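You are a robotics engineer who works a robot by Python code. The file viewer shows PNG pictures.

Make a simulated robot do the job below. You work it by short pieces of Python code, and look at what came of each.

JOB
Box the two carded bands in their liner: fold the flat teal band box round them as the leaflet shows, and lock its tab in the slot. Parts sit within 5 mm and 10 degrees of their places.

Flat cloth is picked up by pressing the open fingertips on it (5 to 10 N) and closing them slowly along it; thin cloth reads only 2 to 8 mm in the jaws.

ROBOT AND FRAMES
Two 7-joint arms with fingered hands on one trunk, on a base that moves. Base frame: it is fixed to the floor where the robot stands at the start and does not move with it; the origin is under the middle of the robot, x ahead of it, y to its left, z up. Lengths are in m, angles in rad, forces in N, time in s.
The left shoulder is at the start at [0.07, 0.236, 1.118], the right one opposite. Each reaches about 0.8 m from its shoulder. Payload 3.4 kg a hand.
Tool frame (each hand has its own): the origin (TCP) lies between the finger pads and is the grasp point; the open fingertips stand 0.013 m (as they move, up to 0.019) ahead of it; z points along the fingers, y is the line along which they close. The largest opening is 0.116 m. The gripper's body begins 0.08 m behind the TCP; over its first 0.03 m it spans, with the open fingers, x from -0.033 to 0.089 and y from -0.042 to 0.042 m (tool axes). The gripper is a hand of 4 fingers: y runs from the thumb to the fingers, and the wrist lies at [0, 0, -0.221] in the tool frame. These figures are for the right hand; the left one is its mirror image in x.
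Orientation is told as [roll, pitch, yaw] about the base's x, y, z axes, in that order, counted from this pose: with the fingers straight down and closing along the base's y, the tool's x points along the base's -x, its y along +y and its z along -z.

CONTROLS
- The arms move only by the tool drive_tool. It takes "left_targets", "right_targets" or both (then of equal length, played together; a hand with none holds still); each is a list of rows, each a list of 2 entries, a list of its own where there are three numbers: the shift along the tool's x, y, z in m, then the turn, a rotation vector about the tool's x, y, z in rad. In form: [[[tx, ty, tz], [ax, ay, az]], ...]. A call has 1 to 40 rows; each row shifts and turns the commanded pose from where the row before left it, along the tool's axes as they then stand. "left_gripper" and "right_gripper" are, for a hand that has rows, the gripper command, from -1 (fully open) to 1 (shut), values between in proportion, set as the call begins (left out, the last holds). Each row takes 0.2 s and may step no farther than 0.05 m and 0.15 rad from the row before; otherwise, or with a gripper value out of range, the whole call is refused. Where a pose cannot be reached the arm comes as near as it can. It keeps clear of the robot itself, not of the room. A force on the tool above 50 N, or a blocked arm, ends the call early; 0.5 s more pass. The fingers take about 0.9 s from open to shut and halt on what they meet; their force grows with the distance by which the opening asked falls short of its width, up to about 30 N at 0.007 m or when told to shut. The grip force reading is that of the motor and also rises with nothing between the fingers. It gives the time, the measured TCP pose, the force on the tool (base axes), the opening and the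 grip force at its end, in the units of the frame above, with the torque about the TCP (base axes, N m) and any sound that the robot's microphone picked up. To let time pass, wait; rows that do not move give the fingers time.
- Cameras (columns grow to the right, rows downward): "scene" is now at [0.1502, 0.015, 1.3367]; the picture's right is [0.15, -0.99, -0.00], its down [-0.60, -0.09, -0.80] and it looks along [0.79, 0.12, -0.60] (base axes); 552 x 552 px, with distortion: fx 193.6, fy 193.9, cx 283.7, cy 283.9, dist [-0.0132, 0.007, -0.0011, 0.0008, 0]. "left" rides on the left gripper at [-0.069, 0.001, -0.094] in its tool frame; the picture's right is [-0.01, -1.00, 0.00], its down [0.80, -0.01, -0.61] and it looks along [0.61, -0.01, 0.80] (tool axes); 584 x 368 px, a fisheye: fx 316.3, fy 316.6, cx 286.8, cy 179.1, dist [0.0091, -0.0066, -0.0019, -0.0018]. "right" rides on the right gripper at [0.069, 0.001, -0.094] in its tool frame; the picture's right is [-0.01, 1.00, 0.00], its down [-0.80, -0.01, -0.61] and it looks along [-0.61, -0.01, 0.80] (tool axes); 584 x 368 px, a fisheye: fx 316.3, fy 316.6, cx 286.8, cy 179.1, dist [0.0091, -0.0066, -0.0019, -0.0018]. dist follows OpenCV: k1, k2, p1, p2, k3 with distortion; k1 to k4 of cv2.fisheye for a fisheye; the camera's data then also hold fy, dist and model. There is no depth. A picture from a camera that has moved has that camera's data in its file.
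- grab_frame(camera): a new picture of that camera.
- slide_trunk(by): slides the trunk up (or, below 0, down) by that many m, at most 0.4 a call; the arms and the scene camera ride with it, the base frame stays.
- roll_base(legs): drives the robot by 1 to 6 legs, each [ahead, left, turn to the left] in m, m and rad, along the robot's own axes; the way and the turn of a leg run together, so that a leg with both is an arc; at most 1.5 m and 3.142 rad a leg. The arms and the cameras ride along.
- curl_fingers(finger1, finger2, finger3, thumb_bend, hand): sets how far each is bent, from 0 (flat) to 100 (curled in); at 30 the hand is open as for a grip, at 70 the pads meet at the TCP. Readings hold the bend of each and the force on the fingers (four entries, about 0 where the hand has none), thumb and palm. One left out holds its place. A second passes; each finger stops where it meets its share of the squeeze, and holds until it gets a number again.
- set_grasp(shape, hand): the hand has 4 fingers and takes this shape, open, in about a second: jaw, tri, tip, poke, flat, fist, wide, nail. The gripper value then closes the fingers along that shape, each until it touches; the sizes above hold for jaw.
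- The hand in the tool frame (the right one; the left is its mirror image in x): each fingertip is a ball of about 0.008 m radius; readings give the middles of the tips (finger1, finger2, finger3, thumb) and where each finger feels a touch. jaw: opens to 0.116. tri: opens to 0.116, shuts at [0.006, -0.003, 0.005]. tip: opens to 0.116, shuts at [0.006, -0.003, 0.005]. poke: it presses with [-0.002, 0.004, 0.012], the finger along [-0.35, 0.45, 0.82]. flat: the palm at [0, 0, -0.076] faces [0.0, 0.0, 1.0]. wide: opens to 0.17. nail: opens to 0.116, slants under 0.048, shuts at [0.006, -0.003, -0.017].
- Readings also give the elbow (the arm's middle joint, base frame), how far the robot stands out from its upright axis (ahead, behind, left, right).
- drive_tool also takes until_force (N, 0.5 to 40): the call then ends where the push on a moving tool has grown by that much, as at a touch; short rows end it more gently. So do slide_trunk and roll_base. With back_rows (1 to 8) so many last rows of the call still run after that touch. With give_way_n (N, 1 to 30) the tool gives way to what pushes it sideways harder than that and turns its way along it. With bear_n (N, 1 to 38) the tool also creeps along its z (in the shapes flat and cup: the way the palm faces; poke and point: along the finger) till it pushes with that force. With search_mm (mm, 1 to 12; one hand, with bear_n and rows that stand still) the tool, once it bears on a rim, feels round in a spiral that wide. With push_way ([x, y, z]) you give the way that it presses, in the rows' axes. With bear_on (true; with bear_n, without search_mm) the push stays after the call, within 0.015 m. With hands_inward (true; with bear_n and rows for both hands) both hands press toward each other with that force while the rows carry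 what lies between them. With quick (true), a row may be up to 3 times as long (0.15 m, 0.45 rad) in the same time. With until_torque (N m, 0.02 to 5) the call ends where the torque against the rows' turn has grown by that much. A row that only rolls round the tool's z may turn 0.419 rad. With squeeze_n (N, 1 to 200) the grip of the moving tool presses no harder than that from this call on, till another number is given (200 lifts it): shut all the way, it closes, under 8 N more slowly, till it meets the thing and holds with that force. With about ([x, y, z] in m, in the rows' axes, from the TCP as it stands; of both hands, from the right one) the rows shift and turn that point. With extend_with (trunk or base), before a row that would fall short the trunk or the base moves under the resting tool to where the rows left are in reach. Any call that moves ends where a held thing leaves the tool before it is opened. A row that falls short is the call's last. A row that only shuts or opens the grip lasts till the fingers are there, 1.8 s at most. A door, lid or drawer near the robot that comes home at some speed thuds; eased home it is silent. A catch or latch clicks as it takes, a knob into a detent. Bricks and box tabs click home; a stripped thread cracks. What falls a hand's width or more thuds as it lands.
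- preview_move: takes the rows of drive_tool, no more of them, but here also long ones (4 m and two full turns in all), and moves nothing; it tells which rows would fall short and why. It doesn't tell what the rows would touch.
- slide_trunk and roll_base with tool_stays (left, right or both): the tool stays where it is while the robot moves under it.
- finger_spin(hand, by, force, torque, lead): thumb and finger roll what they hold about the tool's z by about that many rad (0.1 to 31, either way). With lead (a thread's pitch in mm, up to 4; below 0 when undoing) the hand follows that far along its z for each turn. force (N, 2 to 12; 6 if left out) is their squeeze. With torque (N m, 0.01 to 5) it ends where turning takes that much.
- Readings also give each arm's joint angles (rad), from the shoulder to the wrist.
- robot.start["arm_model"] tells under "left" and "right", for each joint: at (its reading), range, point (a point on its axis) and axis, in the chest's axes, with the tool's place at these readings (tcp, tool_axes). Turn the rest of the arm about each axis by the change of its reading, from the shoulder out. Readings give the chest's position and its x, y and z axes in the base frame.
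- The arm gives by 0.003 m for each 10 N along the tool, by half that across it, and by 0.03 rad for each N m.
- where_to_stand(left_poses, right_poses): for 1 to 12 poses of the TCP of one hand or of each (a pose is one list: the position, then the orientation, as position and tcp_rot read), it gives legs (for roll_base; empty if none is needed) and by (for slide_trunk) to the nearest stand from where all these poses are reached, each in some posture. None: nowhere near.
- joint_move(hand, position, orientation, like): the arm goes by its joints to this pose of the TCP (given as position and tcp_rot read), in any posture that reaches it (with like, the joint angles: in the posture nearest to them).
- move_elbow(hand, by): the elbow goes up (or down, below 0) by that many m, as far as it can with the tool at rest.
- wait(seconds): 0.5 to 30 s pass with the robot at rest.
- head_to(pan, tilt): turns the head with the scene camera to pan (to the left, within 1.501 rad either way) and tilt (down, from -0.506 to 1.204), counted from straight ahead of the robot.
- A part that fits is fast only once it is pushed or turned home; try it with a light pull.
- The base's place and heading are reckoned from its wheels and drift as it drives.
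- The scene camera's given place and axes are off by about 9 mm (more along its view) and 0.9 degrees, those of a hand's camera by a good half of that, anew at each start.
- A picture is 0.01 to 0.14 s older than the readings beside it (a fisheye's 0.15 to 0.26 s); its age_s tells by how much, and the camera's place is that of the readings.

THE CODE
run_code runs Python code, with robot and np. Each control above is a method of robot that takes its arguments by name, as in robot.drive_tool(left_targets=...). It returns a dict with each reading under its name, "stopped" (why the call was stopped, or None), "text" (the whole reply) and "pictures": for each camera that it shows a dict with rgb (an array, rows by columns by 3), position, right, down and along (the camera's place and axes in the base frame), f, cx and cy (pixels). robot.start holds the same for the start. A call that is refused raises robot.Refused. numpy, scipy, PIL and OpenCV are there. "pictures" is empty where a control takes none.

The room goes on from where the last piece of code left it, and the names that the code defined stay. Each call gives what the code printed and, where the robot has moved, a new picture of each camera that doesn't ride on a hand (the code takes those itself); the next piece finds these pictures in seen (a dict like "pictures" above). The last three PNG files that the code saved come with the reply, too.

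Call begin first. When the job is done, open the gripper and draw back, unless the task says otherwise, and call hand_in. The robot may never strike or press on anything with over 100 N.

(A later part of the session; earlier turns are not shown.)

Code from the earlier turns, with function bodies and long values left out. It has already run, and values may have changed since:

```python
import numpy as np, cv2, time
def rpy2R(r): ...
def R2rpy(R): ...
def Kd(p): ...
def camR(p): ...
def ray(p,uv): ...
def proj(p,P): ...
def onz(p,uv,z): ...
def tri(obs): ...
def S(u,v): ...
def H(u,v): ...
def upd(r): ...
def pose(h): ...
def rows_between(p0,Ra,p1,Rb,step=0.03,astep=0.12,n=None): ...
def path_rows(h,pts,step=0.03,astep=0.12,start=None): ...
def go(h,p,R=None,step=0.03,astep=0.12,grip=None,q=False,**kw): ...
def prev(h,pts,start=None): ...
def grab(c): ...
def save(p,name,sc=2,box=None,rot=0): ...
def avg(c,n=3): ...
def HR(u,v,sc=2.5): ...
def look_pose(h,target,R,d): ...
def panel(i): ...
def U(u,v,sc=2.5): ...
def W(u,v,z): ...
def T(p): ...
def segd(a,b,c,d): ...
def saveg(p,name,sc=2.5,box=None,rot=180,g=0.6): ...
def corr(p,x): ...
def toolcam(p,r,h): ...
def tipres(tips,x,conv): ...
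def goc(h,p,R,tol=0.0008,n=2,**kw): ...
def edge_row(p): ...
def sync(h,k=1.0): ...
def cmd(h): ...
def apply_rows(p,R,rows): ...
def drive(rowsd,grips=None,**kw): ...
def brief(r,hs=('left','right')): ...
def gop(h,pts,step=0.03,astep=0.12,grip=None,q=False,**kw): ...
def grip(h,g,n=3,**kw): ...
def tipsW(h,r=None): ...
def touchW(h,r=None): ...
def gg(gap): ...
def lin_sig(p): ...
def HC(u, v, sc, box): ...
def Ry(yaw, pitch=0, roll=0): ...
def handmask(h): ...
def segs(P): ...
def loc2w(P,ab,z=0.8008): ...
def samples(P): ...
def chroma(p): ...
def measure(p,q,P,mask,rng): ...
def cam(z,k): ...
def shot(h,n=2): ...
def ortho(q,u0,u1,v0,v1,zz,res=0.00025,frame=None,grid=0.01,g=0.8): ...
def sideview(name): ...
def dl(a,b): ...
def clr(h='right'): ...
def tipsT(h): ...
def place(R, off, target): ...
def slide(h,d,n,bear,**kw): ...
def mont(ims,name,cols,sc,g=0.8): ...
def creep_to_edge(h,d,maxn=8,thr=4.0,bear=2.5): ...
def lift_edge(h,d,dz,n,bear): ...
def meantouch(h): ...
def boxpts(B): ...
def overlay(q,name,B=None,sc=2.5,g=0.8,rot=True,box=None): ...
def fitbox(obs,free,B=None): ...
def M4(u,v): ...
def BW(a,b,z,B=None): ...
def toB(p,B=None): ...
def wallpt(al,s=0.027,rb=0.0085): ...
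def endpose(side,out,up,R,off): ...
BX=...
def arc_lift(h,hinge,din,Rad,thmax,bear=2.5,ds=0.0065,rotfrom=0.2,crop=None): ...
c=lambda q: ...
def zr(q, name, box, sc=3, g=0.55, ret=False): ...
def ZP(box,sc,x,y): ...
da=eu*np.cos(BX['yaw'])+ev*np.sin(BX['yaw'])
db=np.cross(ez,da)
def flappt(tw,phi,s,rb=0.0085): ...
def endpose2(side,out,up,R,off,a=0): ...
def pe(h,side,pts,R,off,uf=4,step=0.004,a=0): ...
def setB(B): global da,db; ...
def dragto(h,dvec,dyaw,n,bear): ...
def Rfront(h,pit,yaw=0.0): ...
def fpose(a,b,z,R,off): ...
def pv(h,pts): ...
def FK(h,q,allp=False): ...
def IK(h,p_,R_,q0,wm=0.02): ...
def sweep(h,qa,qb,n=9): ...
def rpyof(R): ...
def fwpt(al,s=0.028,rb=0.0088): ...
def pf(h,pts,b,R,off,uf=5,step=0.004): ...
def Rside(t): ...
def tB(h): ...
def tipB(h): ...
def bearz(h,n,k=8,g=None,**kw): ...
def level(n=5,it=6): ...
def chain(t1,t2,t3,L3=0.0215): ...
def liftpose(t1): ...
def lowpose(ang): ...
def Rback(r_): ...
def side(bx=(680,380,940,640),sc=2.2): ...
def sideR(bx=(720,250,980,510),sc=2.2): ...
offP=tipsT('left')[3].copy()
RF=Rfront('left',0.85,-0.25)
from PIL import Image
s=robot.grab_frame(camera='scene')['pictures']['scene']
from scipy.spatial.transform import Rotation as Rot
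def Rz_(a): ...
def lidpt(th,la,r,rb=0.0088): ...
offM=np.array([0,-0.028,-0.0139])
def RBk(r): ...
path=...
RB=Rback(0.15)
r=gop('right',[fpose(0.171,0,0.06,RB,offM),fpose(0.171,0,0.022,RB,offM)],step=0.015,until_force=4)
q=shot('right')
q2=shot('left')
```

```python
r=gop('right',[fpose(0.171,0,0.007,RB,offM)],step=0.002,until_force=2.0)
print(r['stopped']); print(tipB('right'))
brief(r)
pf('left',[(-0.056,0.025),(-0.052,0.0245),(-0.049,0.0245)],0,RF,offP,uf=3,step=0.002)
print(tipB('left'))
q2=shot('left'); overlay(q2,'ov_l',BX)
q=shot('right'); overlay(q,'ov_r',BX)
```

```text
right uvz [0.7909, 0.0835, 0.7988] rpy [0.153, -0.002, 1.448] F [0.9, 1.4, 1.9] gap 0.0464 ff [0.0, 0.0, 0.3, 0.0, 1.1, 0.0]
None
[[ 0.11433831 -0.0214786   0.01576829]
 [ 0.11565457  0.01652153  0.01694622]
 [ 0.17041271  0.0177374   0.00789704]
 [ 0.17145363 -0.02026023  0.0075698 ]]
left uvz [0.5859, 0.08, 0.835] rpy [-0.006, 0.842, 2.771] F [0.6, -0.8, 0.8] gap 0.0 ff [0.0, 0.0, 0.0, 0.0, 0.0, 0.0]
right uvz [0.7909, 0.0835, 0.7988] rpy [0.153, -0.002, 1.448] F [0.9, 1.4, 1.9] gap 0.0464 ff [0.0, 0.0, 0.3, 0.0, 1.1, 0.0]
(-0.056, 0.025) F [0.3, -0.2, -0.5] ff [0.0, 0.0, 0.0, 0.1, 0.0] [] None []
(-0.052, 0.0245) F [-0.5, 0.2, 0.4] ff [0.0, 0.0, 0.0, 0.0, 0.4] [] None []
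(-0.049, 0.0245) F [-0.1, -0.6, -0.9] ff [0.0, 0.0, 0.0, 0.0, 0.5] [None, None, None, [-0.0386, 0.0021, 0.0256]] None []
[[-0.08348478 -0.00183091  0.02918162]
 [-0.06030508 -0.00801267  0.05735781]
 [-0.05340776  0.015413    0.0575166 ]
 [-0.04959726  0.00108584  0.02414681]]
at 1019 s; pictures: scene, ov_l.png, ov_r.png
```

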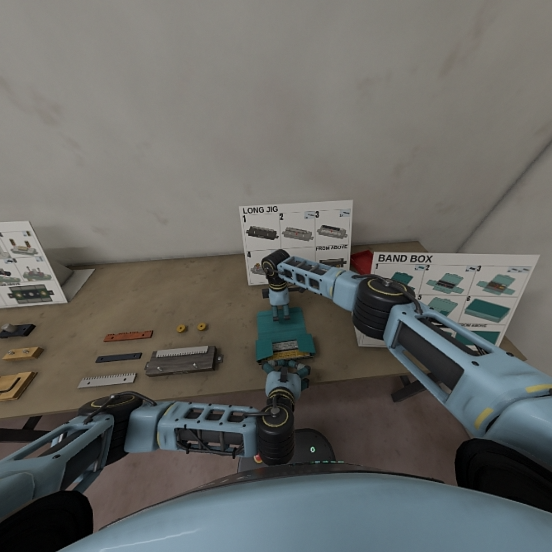

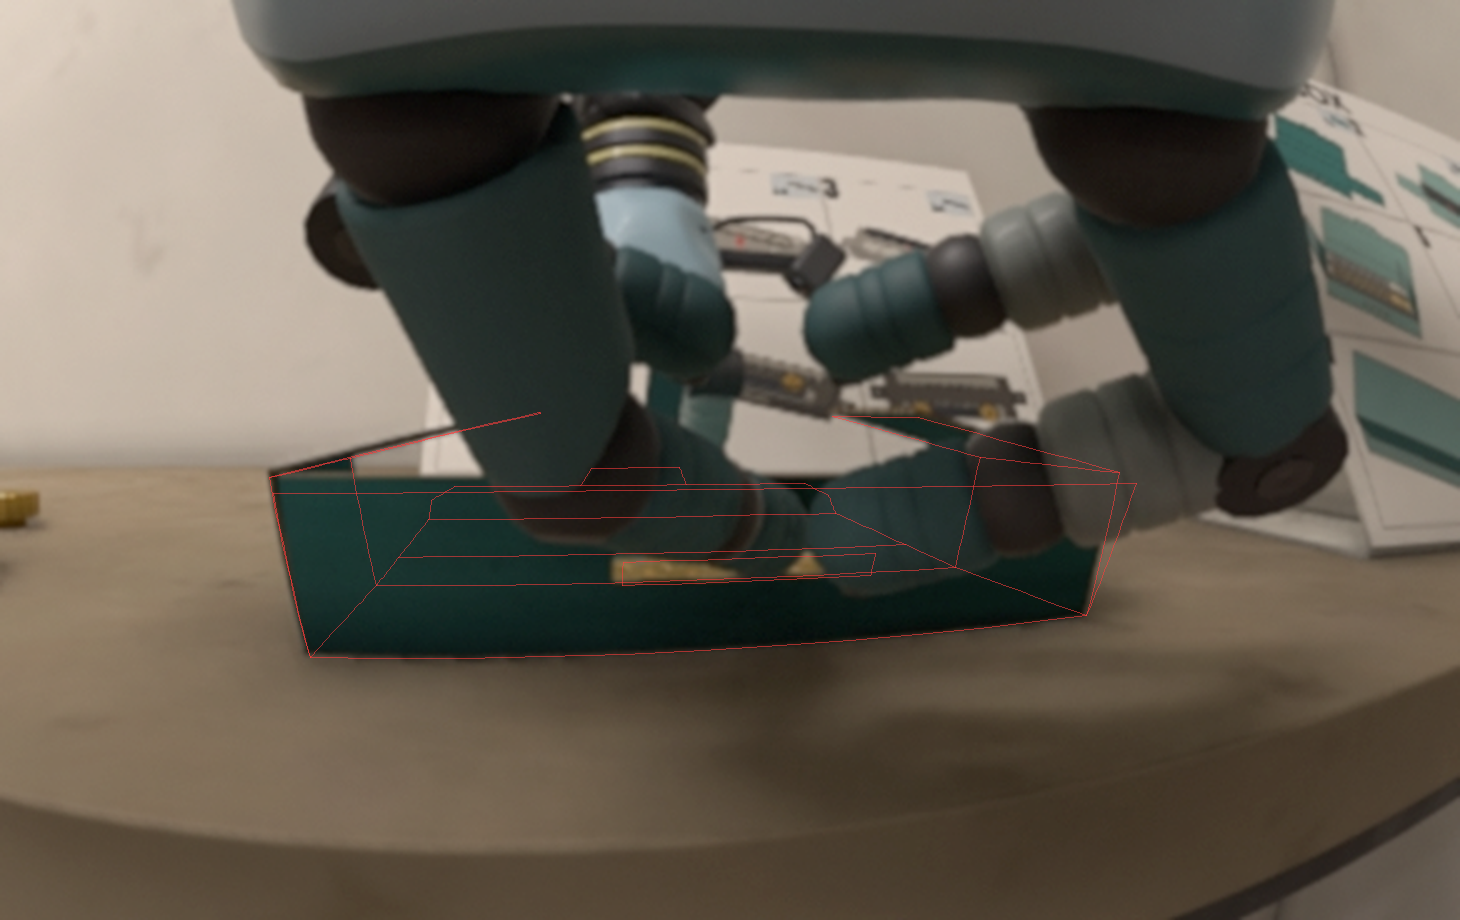

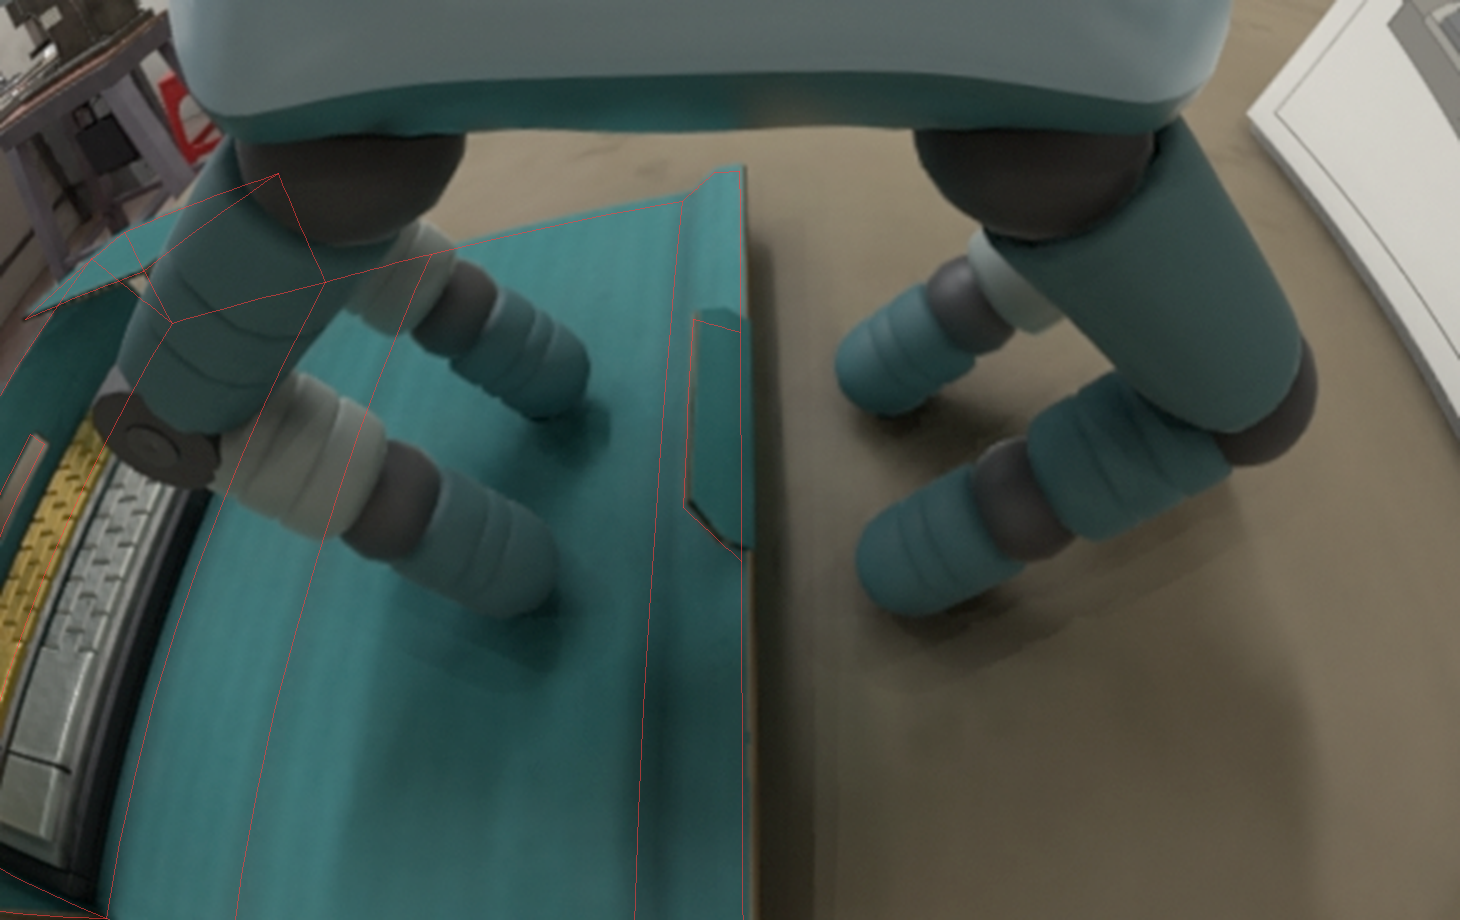

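```python
RB=Rback(0.27)
gop('right',[fpose(0.171,0,0.012,Rback(0.15),offM),fpose(0.168,0,0.012,RB,offM)],step=0.004,astep=0.04)
pf('right',[(0.158,0.0098),(0.150,0.0098),(0.144,0.0105),(0.138,0.012),(0.132,0.014),(0.126,0.018)],0,RB,offM,uf=3,step=0.002)
print(tipB('right'))
q2=shot('left'); overlay(q2,'ov_l',BX)
B=dict(BX); B['bw']=16
q=shot('right'); overlay(q,'ov_r',B)
```

```text
right uvz [0.7873, 0.0858, 0.8059] rpy [0.268, -0.002, 1.442] F [0.4, -0.8, 0.8] gap 0.0468 ff [0.0, 0.1, 0.0, 0.0, 0.2, 0.0]
(0.158, 0.0098) F [-0.1, -0.2, 0.7] ff [0.0, 0.1, 0.0, 0.1, 0.0] [] None []
(0.15, 0.0098) F [-0.3, 0.4, -0.8] ff [0.1, 0.0, 0.0, 0.0, 0.0] [] None []
(0.144, 0.0105) F [0.7, 1.1, 0.2] ff [0.1, 0.0, 0.1, 0.0, 0.1] [] None []
(0.138, 0.012) F [0.1, -0.3, -0.6] ff [0.0, 0.1, 0.1, 0.0, 0.1] [] None []
(0.132, 0.014) F [0.0, 0.1, 0.2] ff [0.0, 0.1, 0.1, 0.1, 0.1] [] None []
(0.126, 0.018) F [0.5, -0.2, -1.0] ff [0.1, 0.1, 0.1, 0.0, 0.1] [] None []
[[ 0.07185701 -0.01982289  0.03415077]
 [ 0.07310334  0.01818644  0.03508209]
 [ 0.12640849  0.01964817  0.01964691]
 [ 0.12760304 -0.0183446   0.01928286]]
at 1030 s; pictures: scene, ov_l.png, ov_r.png
```

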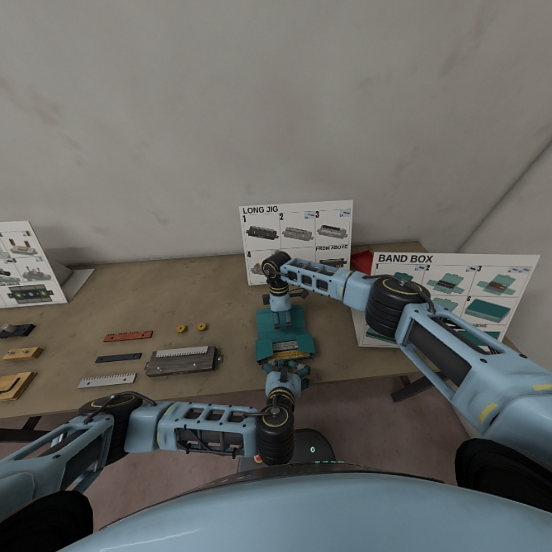

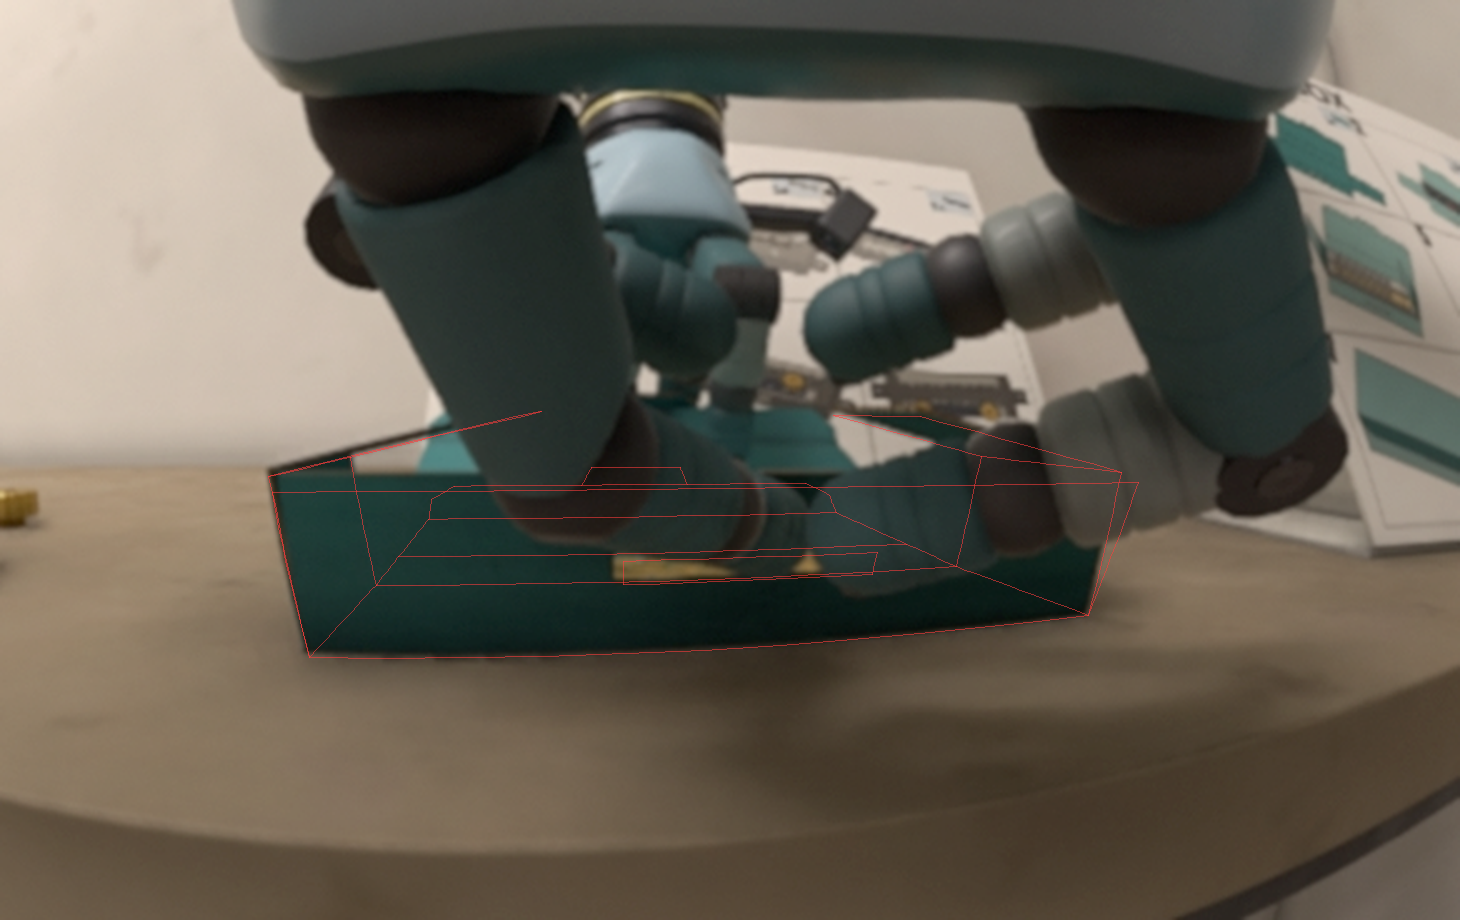

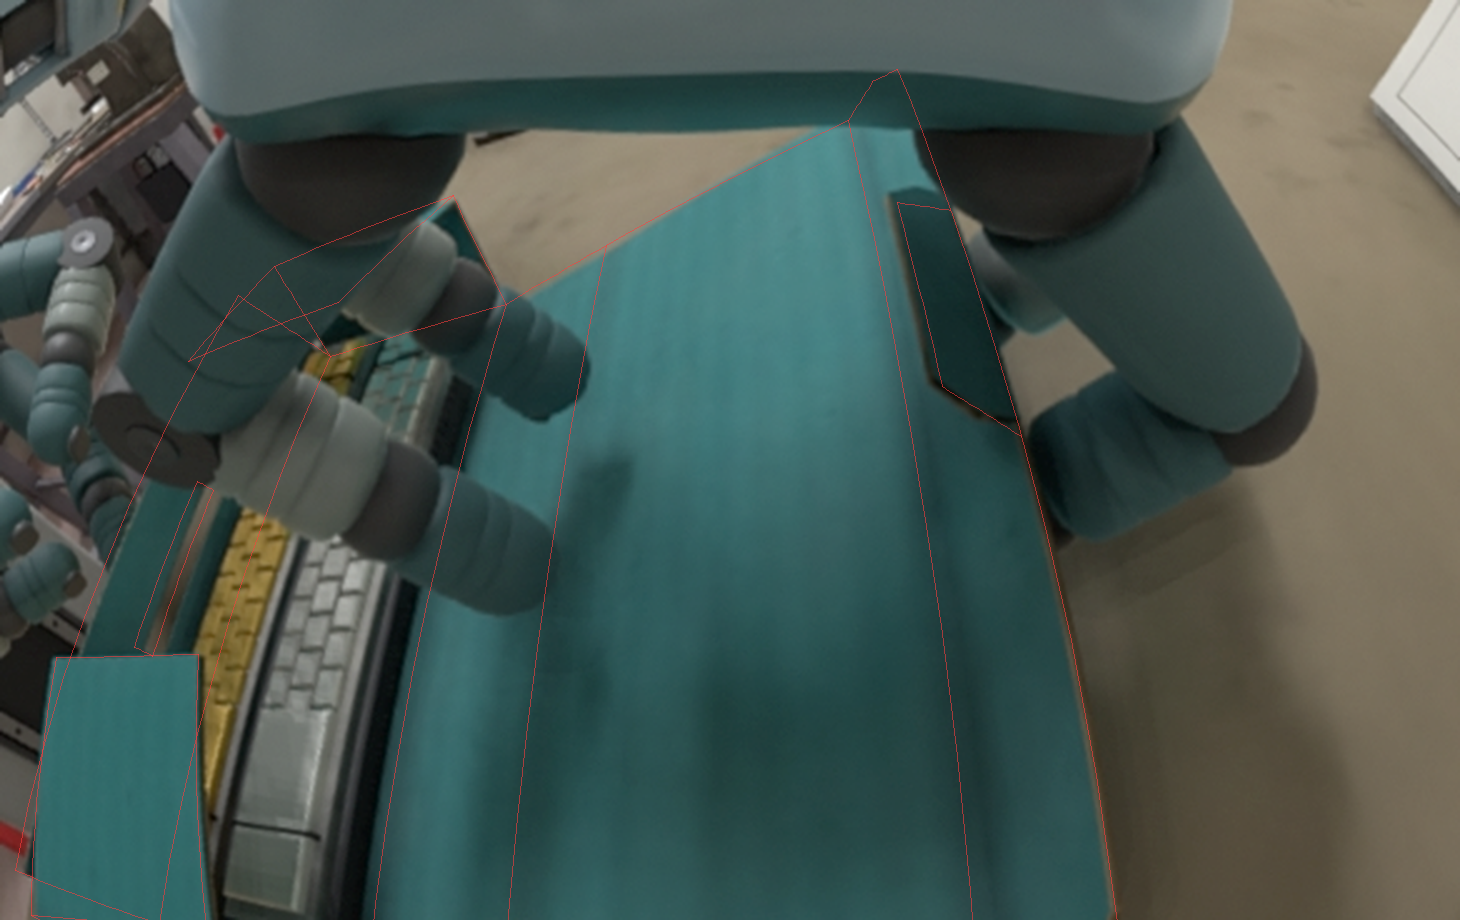

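```python
pts=[tuple(np.round(lidpt(t,0,rr),4)) for t,rr in [(22,0.060),(28,0.0595),(34,0.059),(40,0.0585),(46,0.058),(52,0.0575)]]
pf('right',pts,0,RB,offM,uf=3,step=0.002)
print(tipB('right'))
B=dict(BX); B['bw']=45; B['lid']=12
q2=shot('left'); overlay(q2,'ov_l',B)
q=shot('right'); overlay(q,'ov_r',B)
```

```text
(0.1234, 0.0282) F [-0.2, 0.1, -0.1] ff [0.1, 0.0, 0.2, 0.0, 0.2] [] None []
(0.1196, 0.0373) F [-0.4, -0.3, 0.2] ff [0.0, 0.0, 0.1, 0.0, 0.2] [] None []
(0.1149, 0.046) F [0.1, -0.4, 0.3] ff [0.1, 0.0, 0.1, 0.0, 0.3] [] None []
(0.1093, 0.0541) F [0.4, 0.0, -0.1] ff [0.1, 0.0, 0.2, 0.0, 0.2] [] None []
(0.1029, 0.0615) F [1.0, -0.2, -0.3] ff [0.0, 0.0, 0.3, 0.1, 0.2] [] None []
(0.0959, 0.0682) F [-0.1, -0.3, 0.1] ff [0.1, 0.0, 0.3, 0.1, 0.2] [] None []
[[ 0.04081386 -0.0195377   0.08304711]
 [ 0.04220754  0.01846725  0.08394794]
 [ 0.09559465  0.01970079  0.06877843]
 [ 0.09663904 -0.01829679  0.06845707]]
at 1040 s; pictures: scene, ov_l.png, ov_r.png
```

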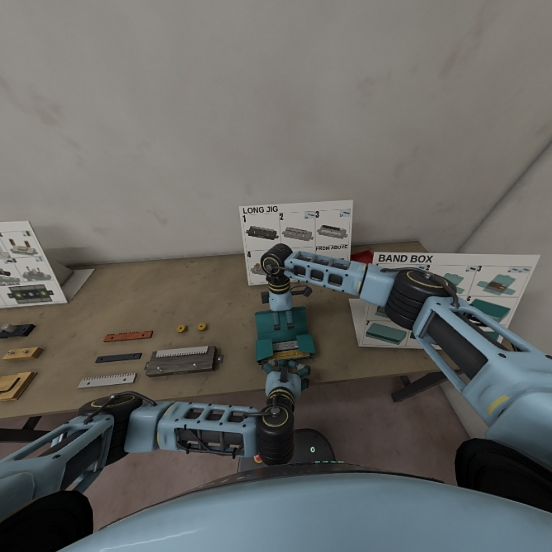

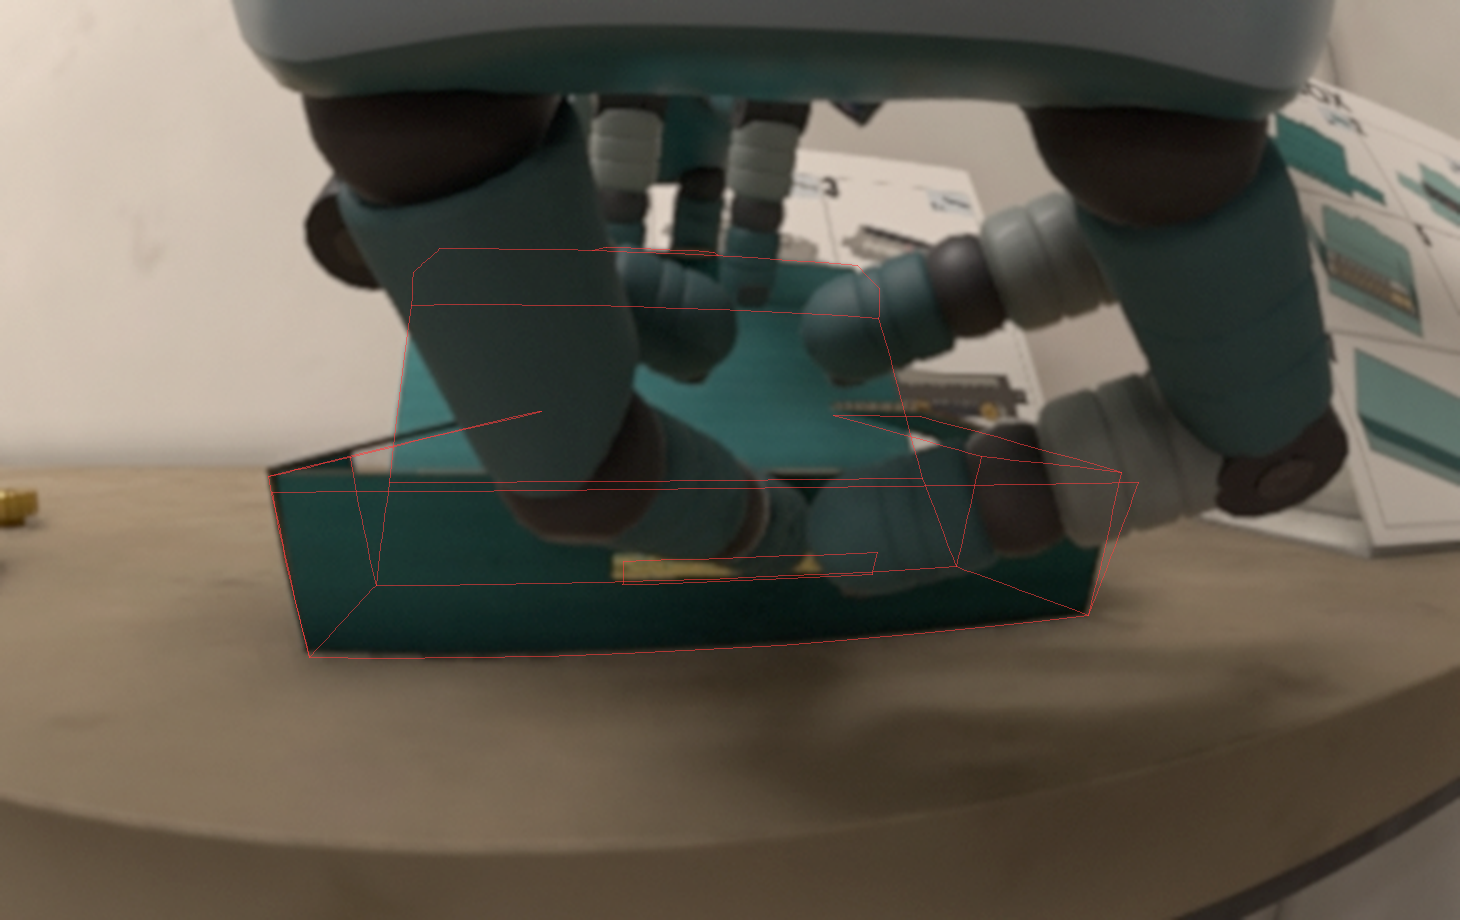

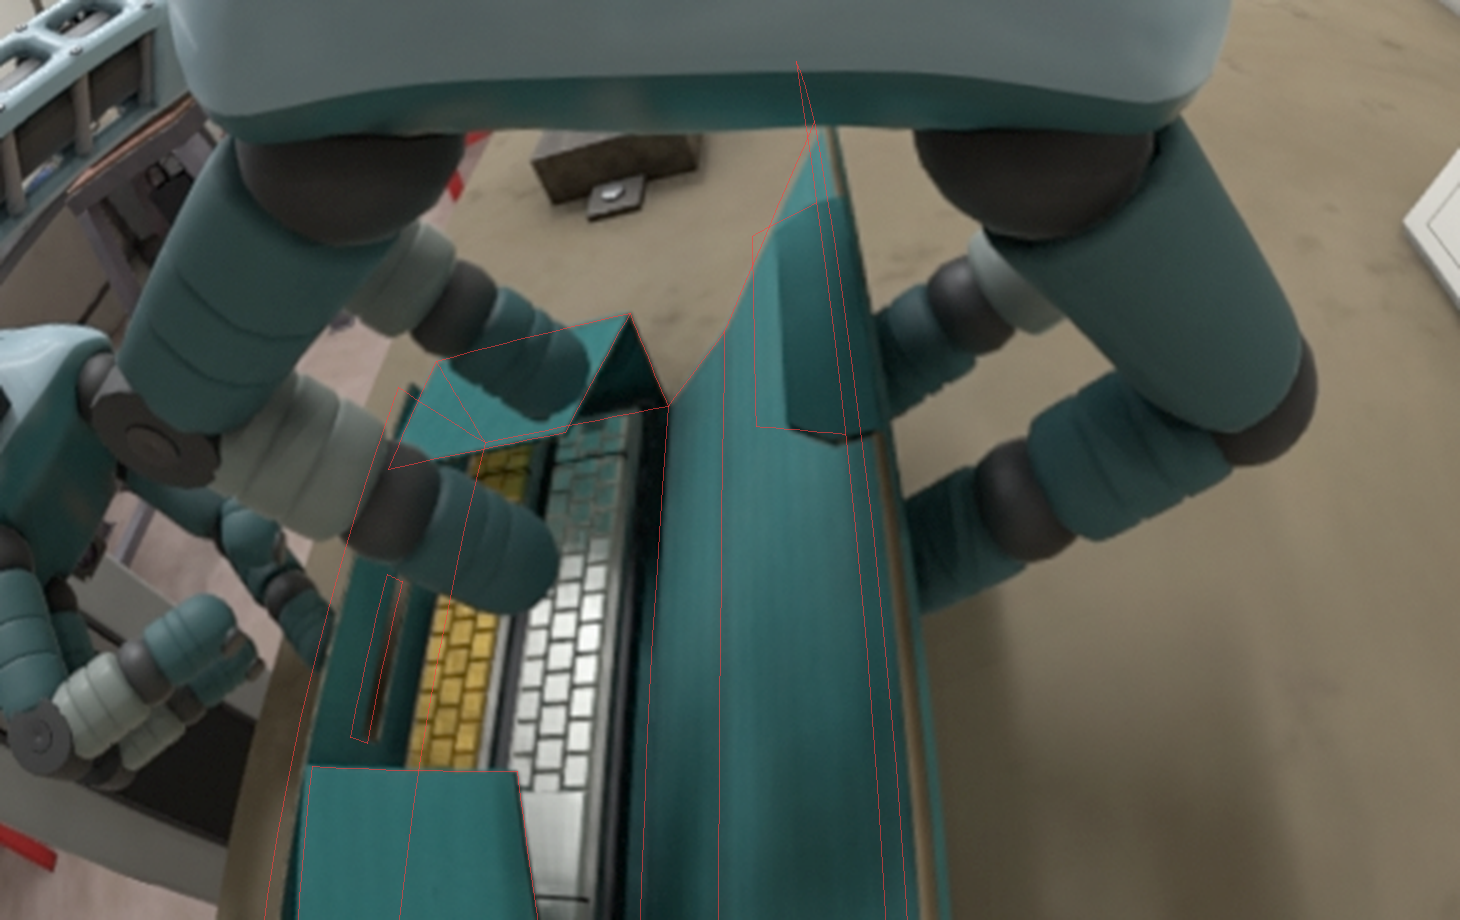

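```python
print('left cam', np.round(toB(q2['position']),4))
for t,rr,ro in [(58,0.057,0.29),(64,0.0565,0.31),(70,0.056,0.33),(76,0.0555,0.35),(82,0.055,0.38),(88,0.0545,0.41)]:
    RB=Rback(ro)
    pf('right',[tuple(np.round(lidpt(t,0,rr),4))],0,RB,offM,uf=3,step=0.002)
print(tipB('right'))
B=dict(BX); B['bw']=80; B['lid']=12
q2=shot('left'); overlay(q2,'ov_l',B)
q=shot('right'); overlay(q,'ov_r',B)
```

```text
left cam [-0.174   0.0368  0.0444]
(0.0882, 0.0741) F [-0.6, 0.5, -0.6] ff [0.0, 0.0, 0.2, 0.0, 0.2] [] None []
(0.08, 0.0791) F [0.4, -0.2, -0.4] ff [0.0, 0.1, 0.2, 0.0, 0.3] [] None []
(0.0714, 0.0833) F [-0.1, 0.4, -0.4] ff [0.0, 0.0, 0.1, 0.0, 0.3] [] None []
(0.0624, 0.0864) F [-0.1, 0.1, -0.2] ff [0.0, 0.1, 0.2, 0.0, 0.1] [] None []
(0.0532, 0.0886) F [0.4, -0.1, -0.4] ff [0.1, 0.0, 0.1, 0.0, 0.2] [] None []
(0.0439, 0.0899) F [0.2, -0.7, -0.3] ff [0.0, 0.0, 0.1, 0.0, 0.2] [] None []
[[-0.0090661  -0.01879735  0.11275857]
 [-0.00736392  0.01919967  0.11343611]
 [ 0.04332203  0.0201648   0.09081261]
 [ 0.04411562 -0.01783752  0.09036116]]
at 1049 s; pictures: scene, ov_l.png, ov_r.png
```

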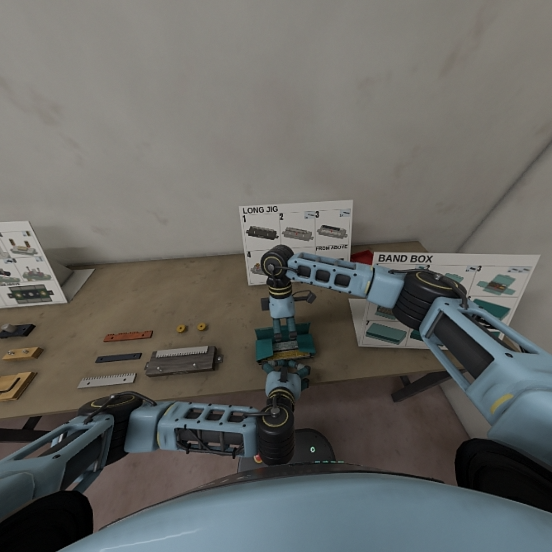

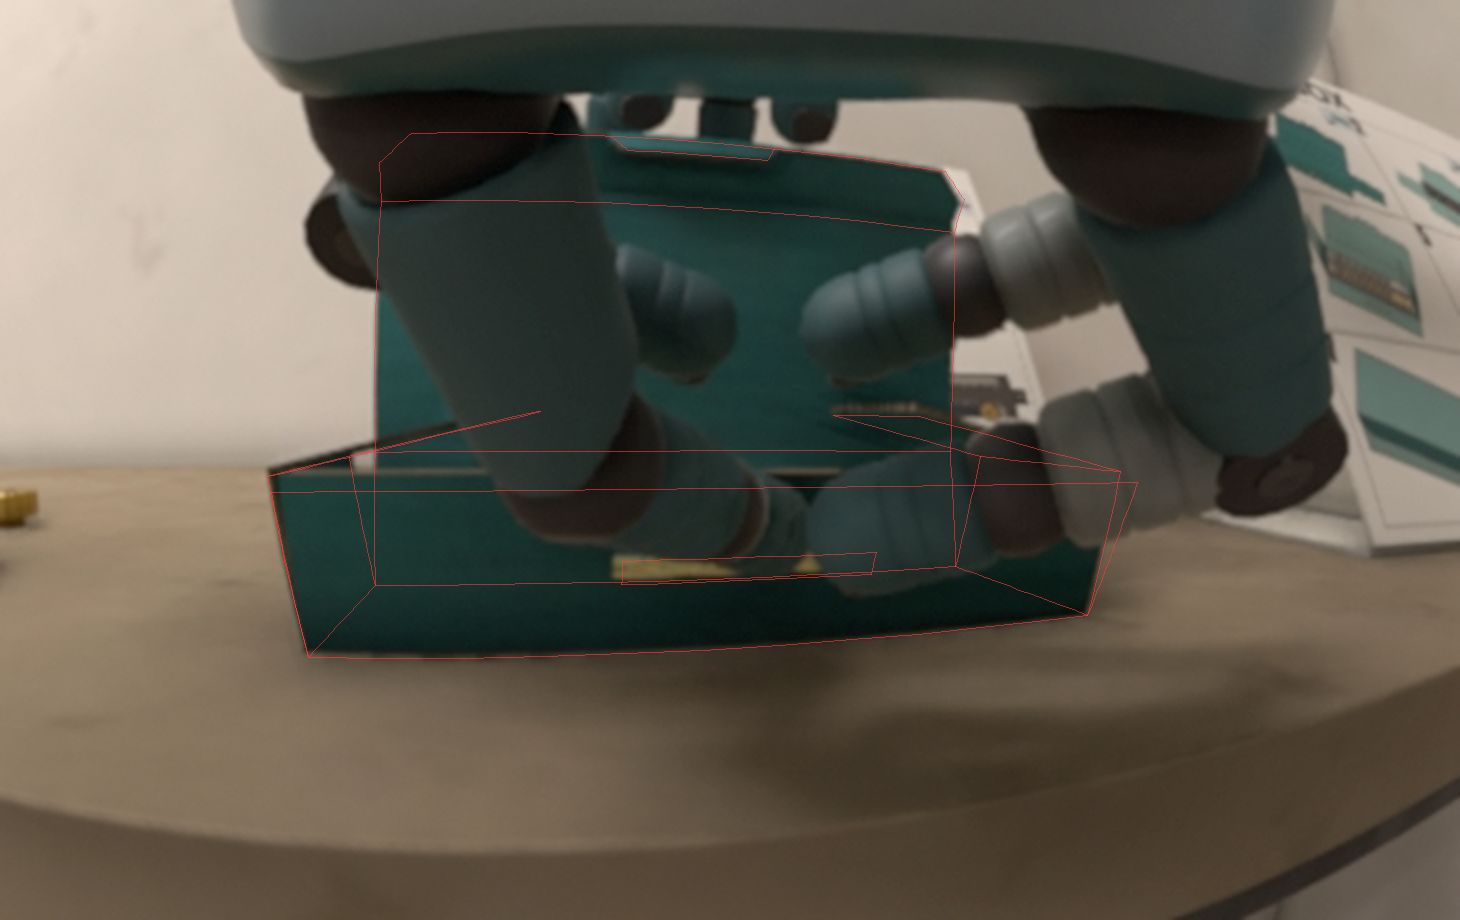

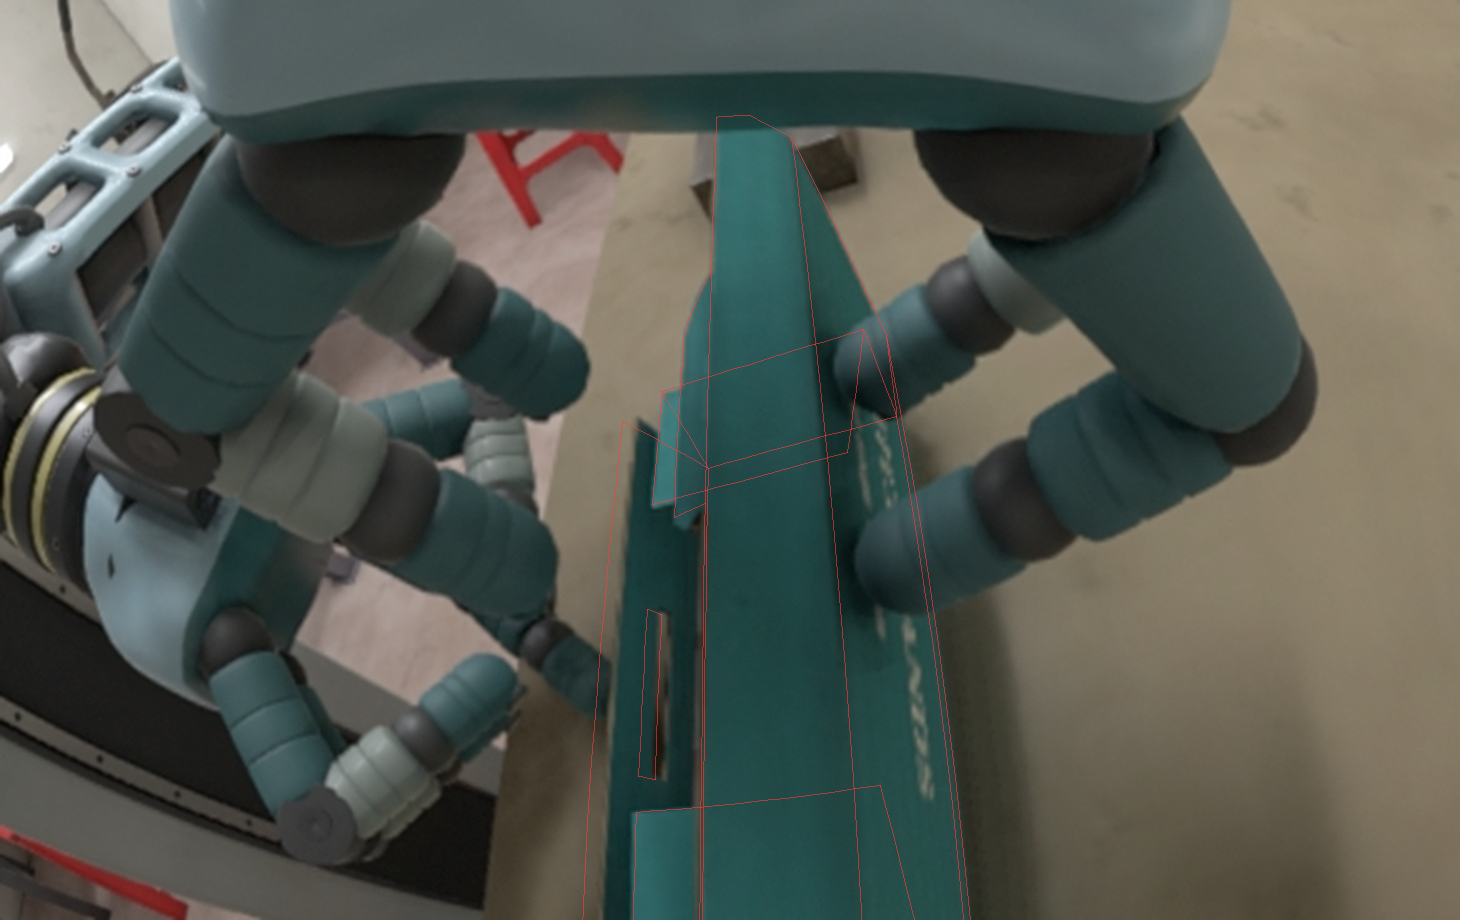

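```python
for la,rr,ro in [(8,0.054,0.43),(15,0.0535,0.45),(22,0.053,0.45),(29,0.0525,0.45),(36,0.052,0.45),(42,0.0515,0.45)]:
    RB=Rback(ro)
    pf('right',[tuple(np.round(lidpt(88,la,rr),4))],0,RB,offM,uf=3,step=0.002)
print(tipB('right'))
B=dict(BX); B['bw']=86; B['lid']=45
q2=shot('left'); overlay(q2,'ov_l',B)
q=shot('right'); overlay(q,'ov_r',B)
```

```text
(0.0363, 0.0904) F [0.3, -0.9, 0.8] ff [0.0, 0.0, 0.2, 0.0, 0.1] [] None []
(0.0298, 0.0898) F [0.7, -0.3, -0.4] ff [0.1, 0.0, 0.2, 0.0, 0.2] [] None []
(0.0234, 0.0885) F [0.1, 0.5, 0.7] ff [0.0, 0.0, 0.4, 0.1, 0.4] [None, None, [0.0172, 0.0185, 0.087], [0.0172, -0.0193, 0.0878]] None []
(0.0172, 0.0865) F [0.2, -1.8, 0.5] ff [0.0, 0.0, 0.6, 0.1, 0.4] [None, None, [0.0127, 0.02, 0.0816], [0.0107, -0.0191, 0.083]] None []
(0.0114, 0.0838) F [-0.1, 0.3, 0.4] ff [0.0, 0.1, 1.1, 0.0, 0.1] [None, None, [0.007, 0.0207, 0.0746], None] None []
(0.0069, 0.0808) F [0.8, -0.4, 1.3] ff [0.0, 0.0, 0.9, 0.1, 0.3] [None, None, [0.004, 0.0177, 0.072], [0.004, -0.0176, 0.0722]] None []
[[-0.04467332 -0.02035209  0.10609871]
 [-0.04309518  0.01765356  0.10655733]
 [ 0.00731111  0.01751237  0.08032136]
 [ 0.00688416 -0.01988735  0.08063579]]
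at 1058 s; pictures: scene, ov_l.png, ov_r.png
```

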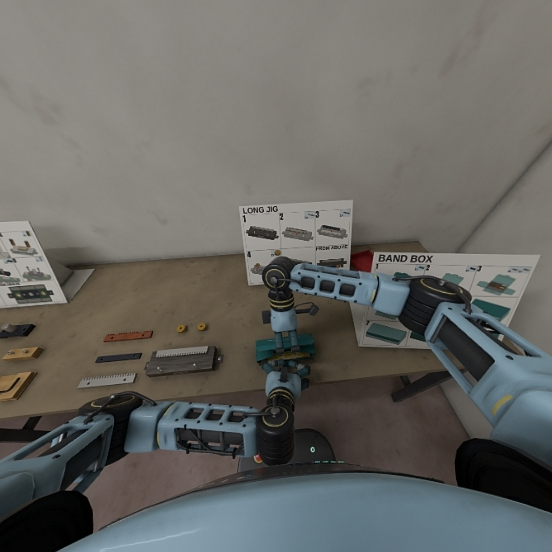

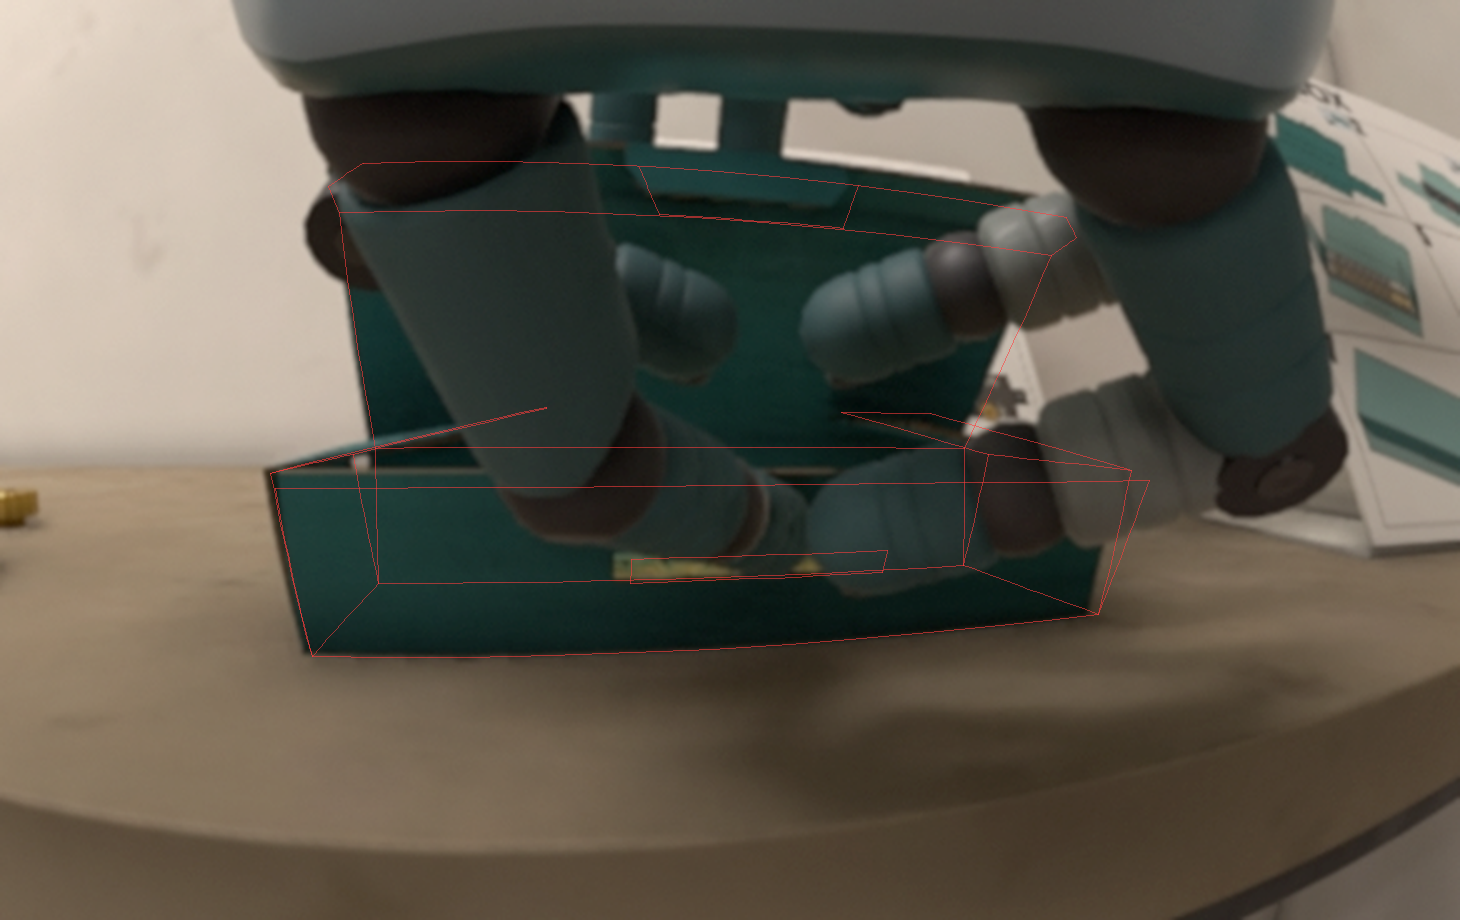

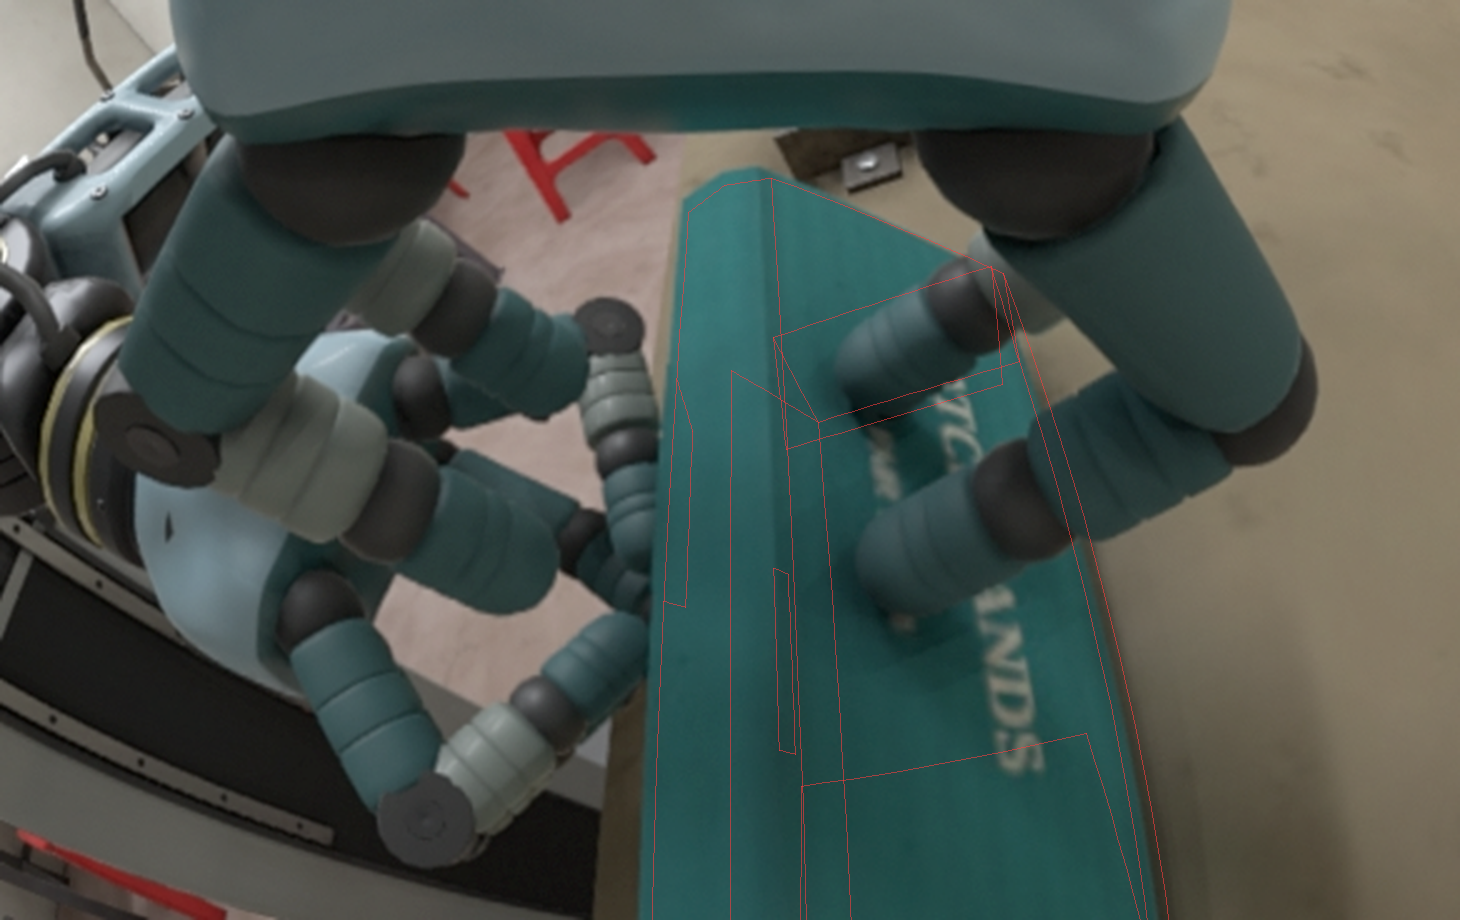

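```python
pf('left',[(-0.050,0.028),(-0.047,0.028),(-0.045,0.028),(-0.043,0.028),(-0.0415,0.028)],0,RF,offP,uf=4,step=0.001)
for i in range(6):
    r=robot.wait(seconds=10); upd(r); 
    brief(r)
B=dict(BX); B['bw']=88; B['lid']=40; B['fw']=88
q2=shot('left'); overlay(q2,'ov_l',B)
```

```text
(-0.05, 0.028) F [-0.4, 0.0, -0.1] ff [0.0, 0.0, 0.0, 0.0, 0.5] [None, None, None, [-0.0374, 0.001, 0.0292]] None []
(-0.047, 0.028) F [-0.3, 0.6, 1.0] ff [0.0, 0.0, 0.0, 0.0, 0.6] [None, None, None, [-0.0351, 0.0007, 0.0301]] None []
(-0.045, 0.028) F [-0.9, -0.4, -0.4] ff [0.1, 0.0, 0.0, 0.0, 0.7] [None, None, None, [-0.0348, 0.0025, 0.0307]] None []
(-0.043, 0.028) F [-1.9, 0.2, -0.6] ff [0.0, 0.0, 0.1, 0.0, 1.4] [None, None, None, [-0.0321, 0.0013, 0.0294]] None []
(-0.0415, 0.028) F [-1.0, 1.2, 0.4] ff [0.0, 0.0, 0.0, 0.0, 1.8] [None, None, None, [-0.0303, 0.0002, 0.0294]] None []
left uvz [0.6063, 0.081, 0.8341] rpy [0.003, 0.852, 2.773] F [-1.06, 0.1, 0.03] gap 0.0 ff [0.0, 0.1, 0.1, 0.0, 0.9, 0.1]
right uvz [0.6253, 0.0783, 0.8819] rpy [0.45, 0.005, 1.448] F [0.41, -0.08, 0.46] gap 0.0467 ff [0.0, 0.0, 0.6, 0.1, 0.1, 0.0]
left uvz [0.6064, 0.081, 0.834] rpy [0.003, 0.852, 2.773] F [-0.61, -0.01, -0.06] gap 0.0 ff [0.1, 0.0, 0.0, 0.0, 0.8, 0.0]
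right uvz [0.6255, 0.0784, 0.8818] rpy [0.45, 0.005, 1.448] F [0.47, -0.1, 0.32] gap 0.0479 ff [0.0, 0.0, 0.7, 0.1, 0.1, 0.0]
left uvz [0.6065, 0.0809, 0.834] rpy [0.003, 0.852, 2.773] F [-0.64, 0.06, -0.11] gap 0.0 ff [0.1, 0.0, 0.1, 0.0, 0.6, 0.0]
right uvz [0.6254, 0.0783, 0.8818] rpy [0.45, 0.005, 1.448] F [0.36, -0.02, 0.4] gap 0.0464 ff [0.1, 0.0, 0.5, 0.1, 0.1, 0.0]
left uvz [0.6065, 0.0811, 0.834] rpy [0.003, 0.852, 2.773] F [-0.75, -0.07, -0.05] gap 0.0 ff [0.0, 0.0, 0.0, 0.0, 0.5, 0.0]
right uvz [0.6254, 0.0783, 0.8818] rpy [0.45, 0.005, 1.448] F [0.4, -0.06, 0.42] gap 0.0477 ff [0.1, 0.0, 0.6, 0.1, 0.1, 0.0]
left uvz [0.6065, 0.0809, 0.834] rpy [0.003, 0.852, 2.773] F [-0.64, 0.02, 0.05] gap 0.0 ff [0.0, 0.0, 0.0, 0.1, 0.7, 0.1]
right uvz [0.6253, 0.0783, 0.8818] rpy [0.45, 0.005, 1.448] F [0.4, 0.03, 0.42] gap 0.0462 ff [0.0, 0.0, 0.4, 0.1, 0.0, 0.0]
left uvz [0.6064, 0.081, 0.834] rpy [0.003, 0.852, 2.773] F [-0.69, 0.07, -0.05] gap 0.0 ff [0.1, 0.0, 0.0, 0.0, 0.6, 0.0]
right uvz [0.6254, 0.0783, 0.8819] rpy [0.45, 0.005, 1.448] F [0.39, 0.03, 0.47] gap 0.0465 ff [0.0, 0.0, 0.6, 0.0, 0.0, 0.1]
at 1123 s; pictures: scene, ov_l.png
```

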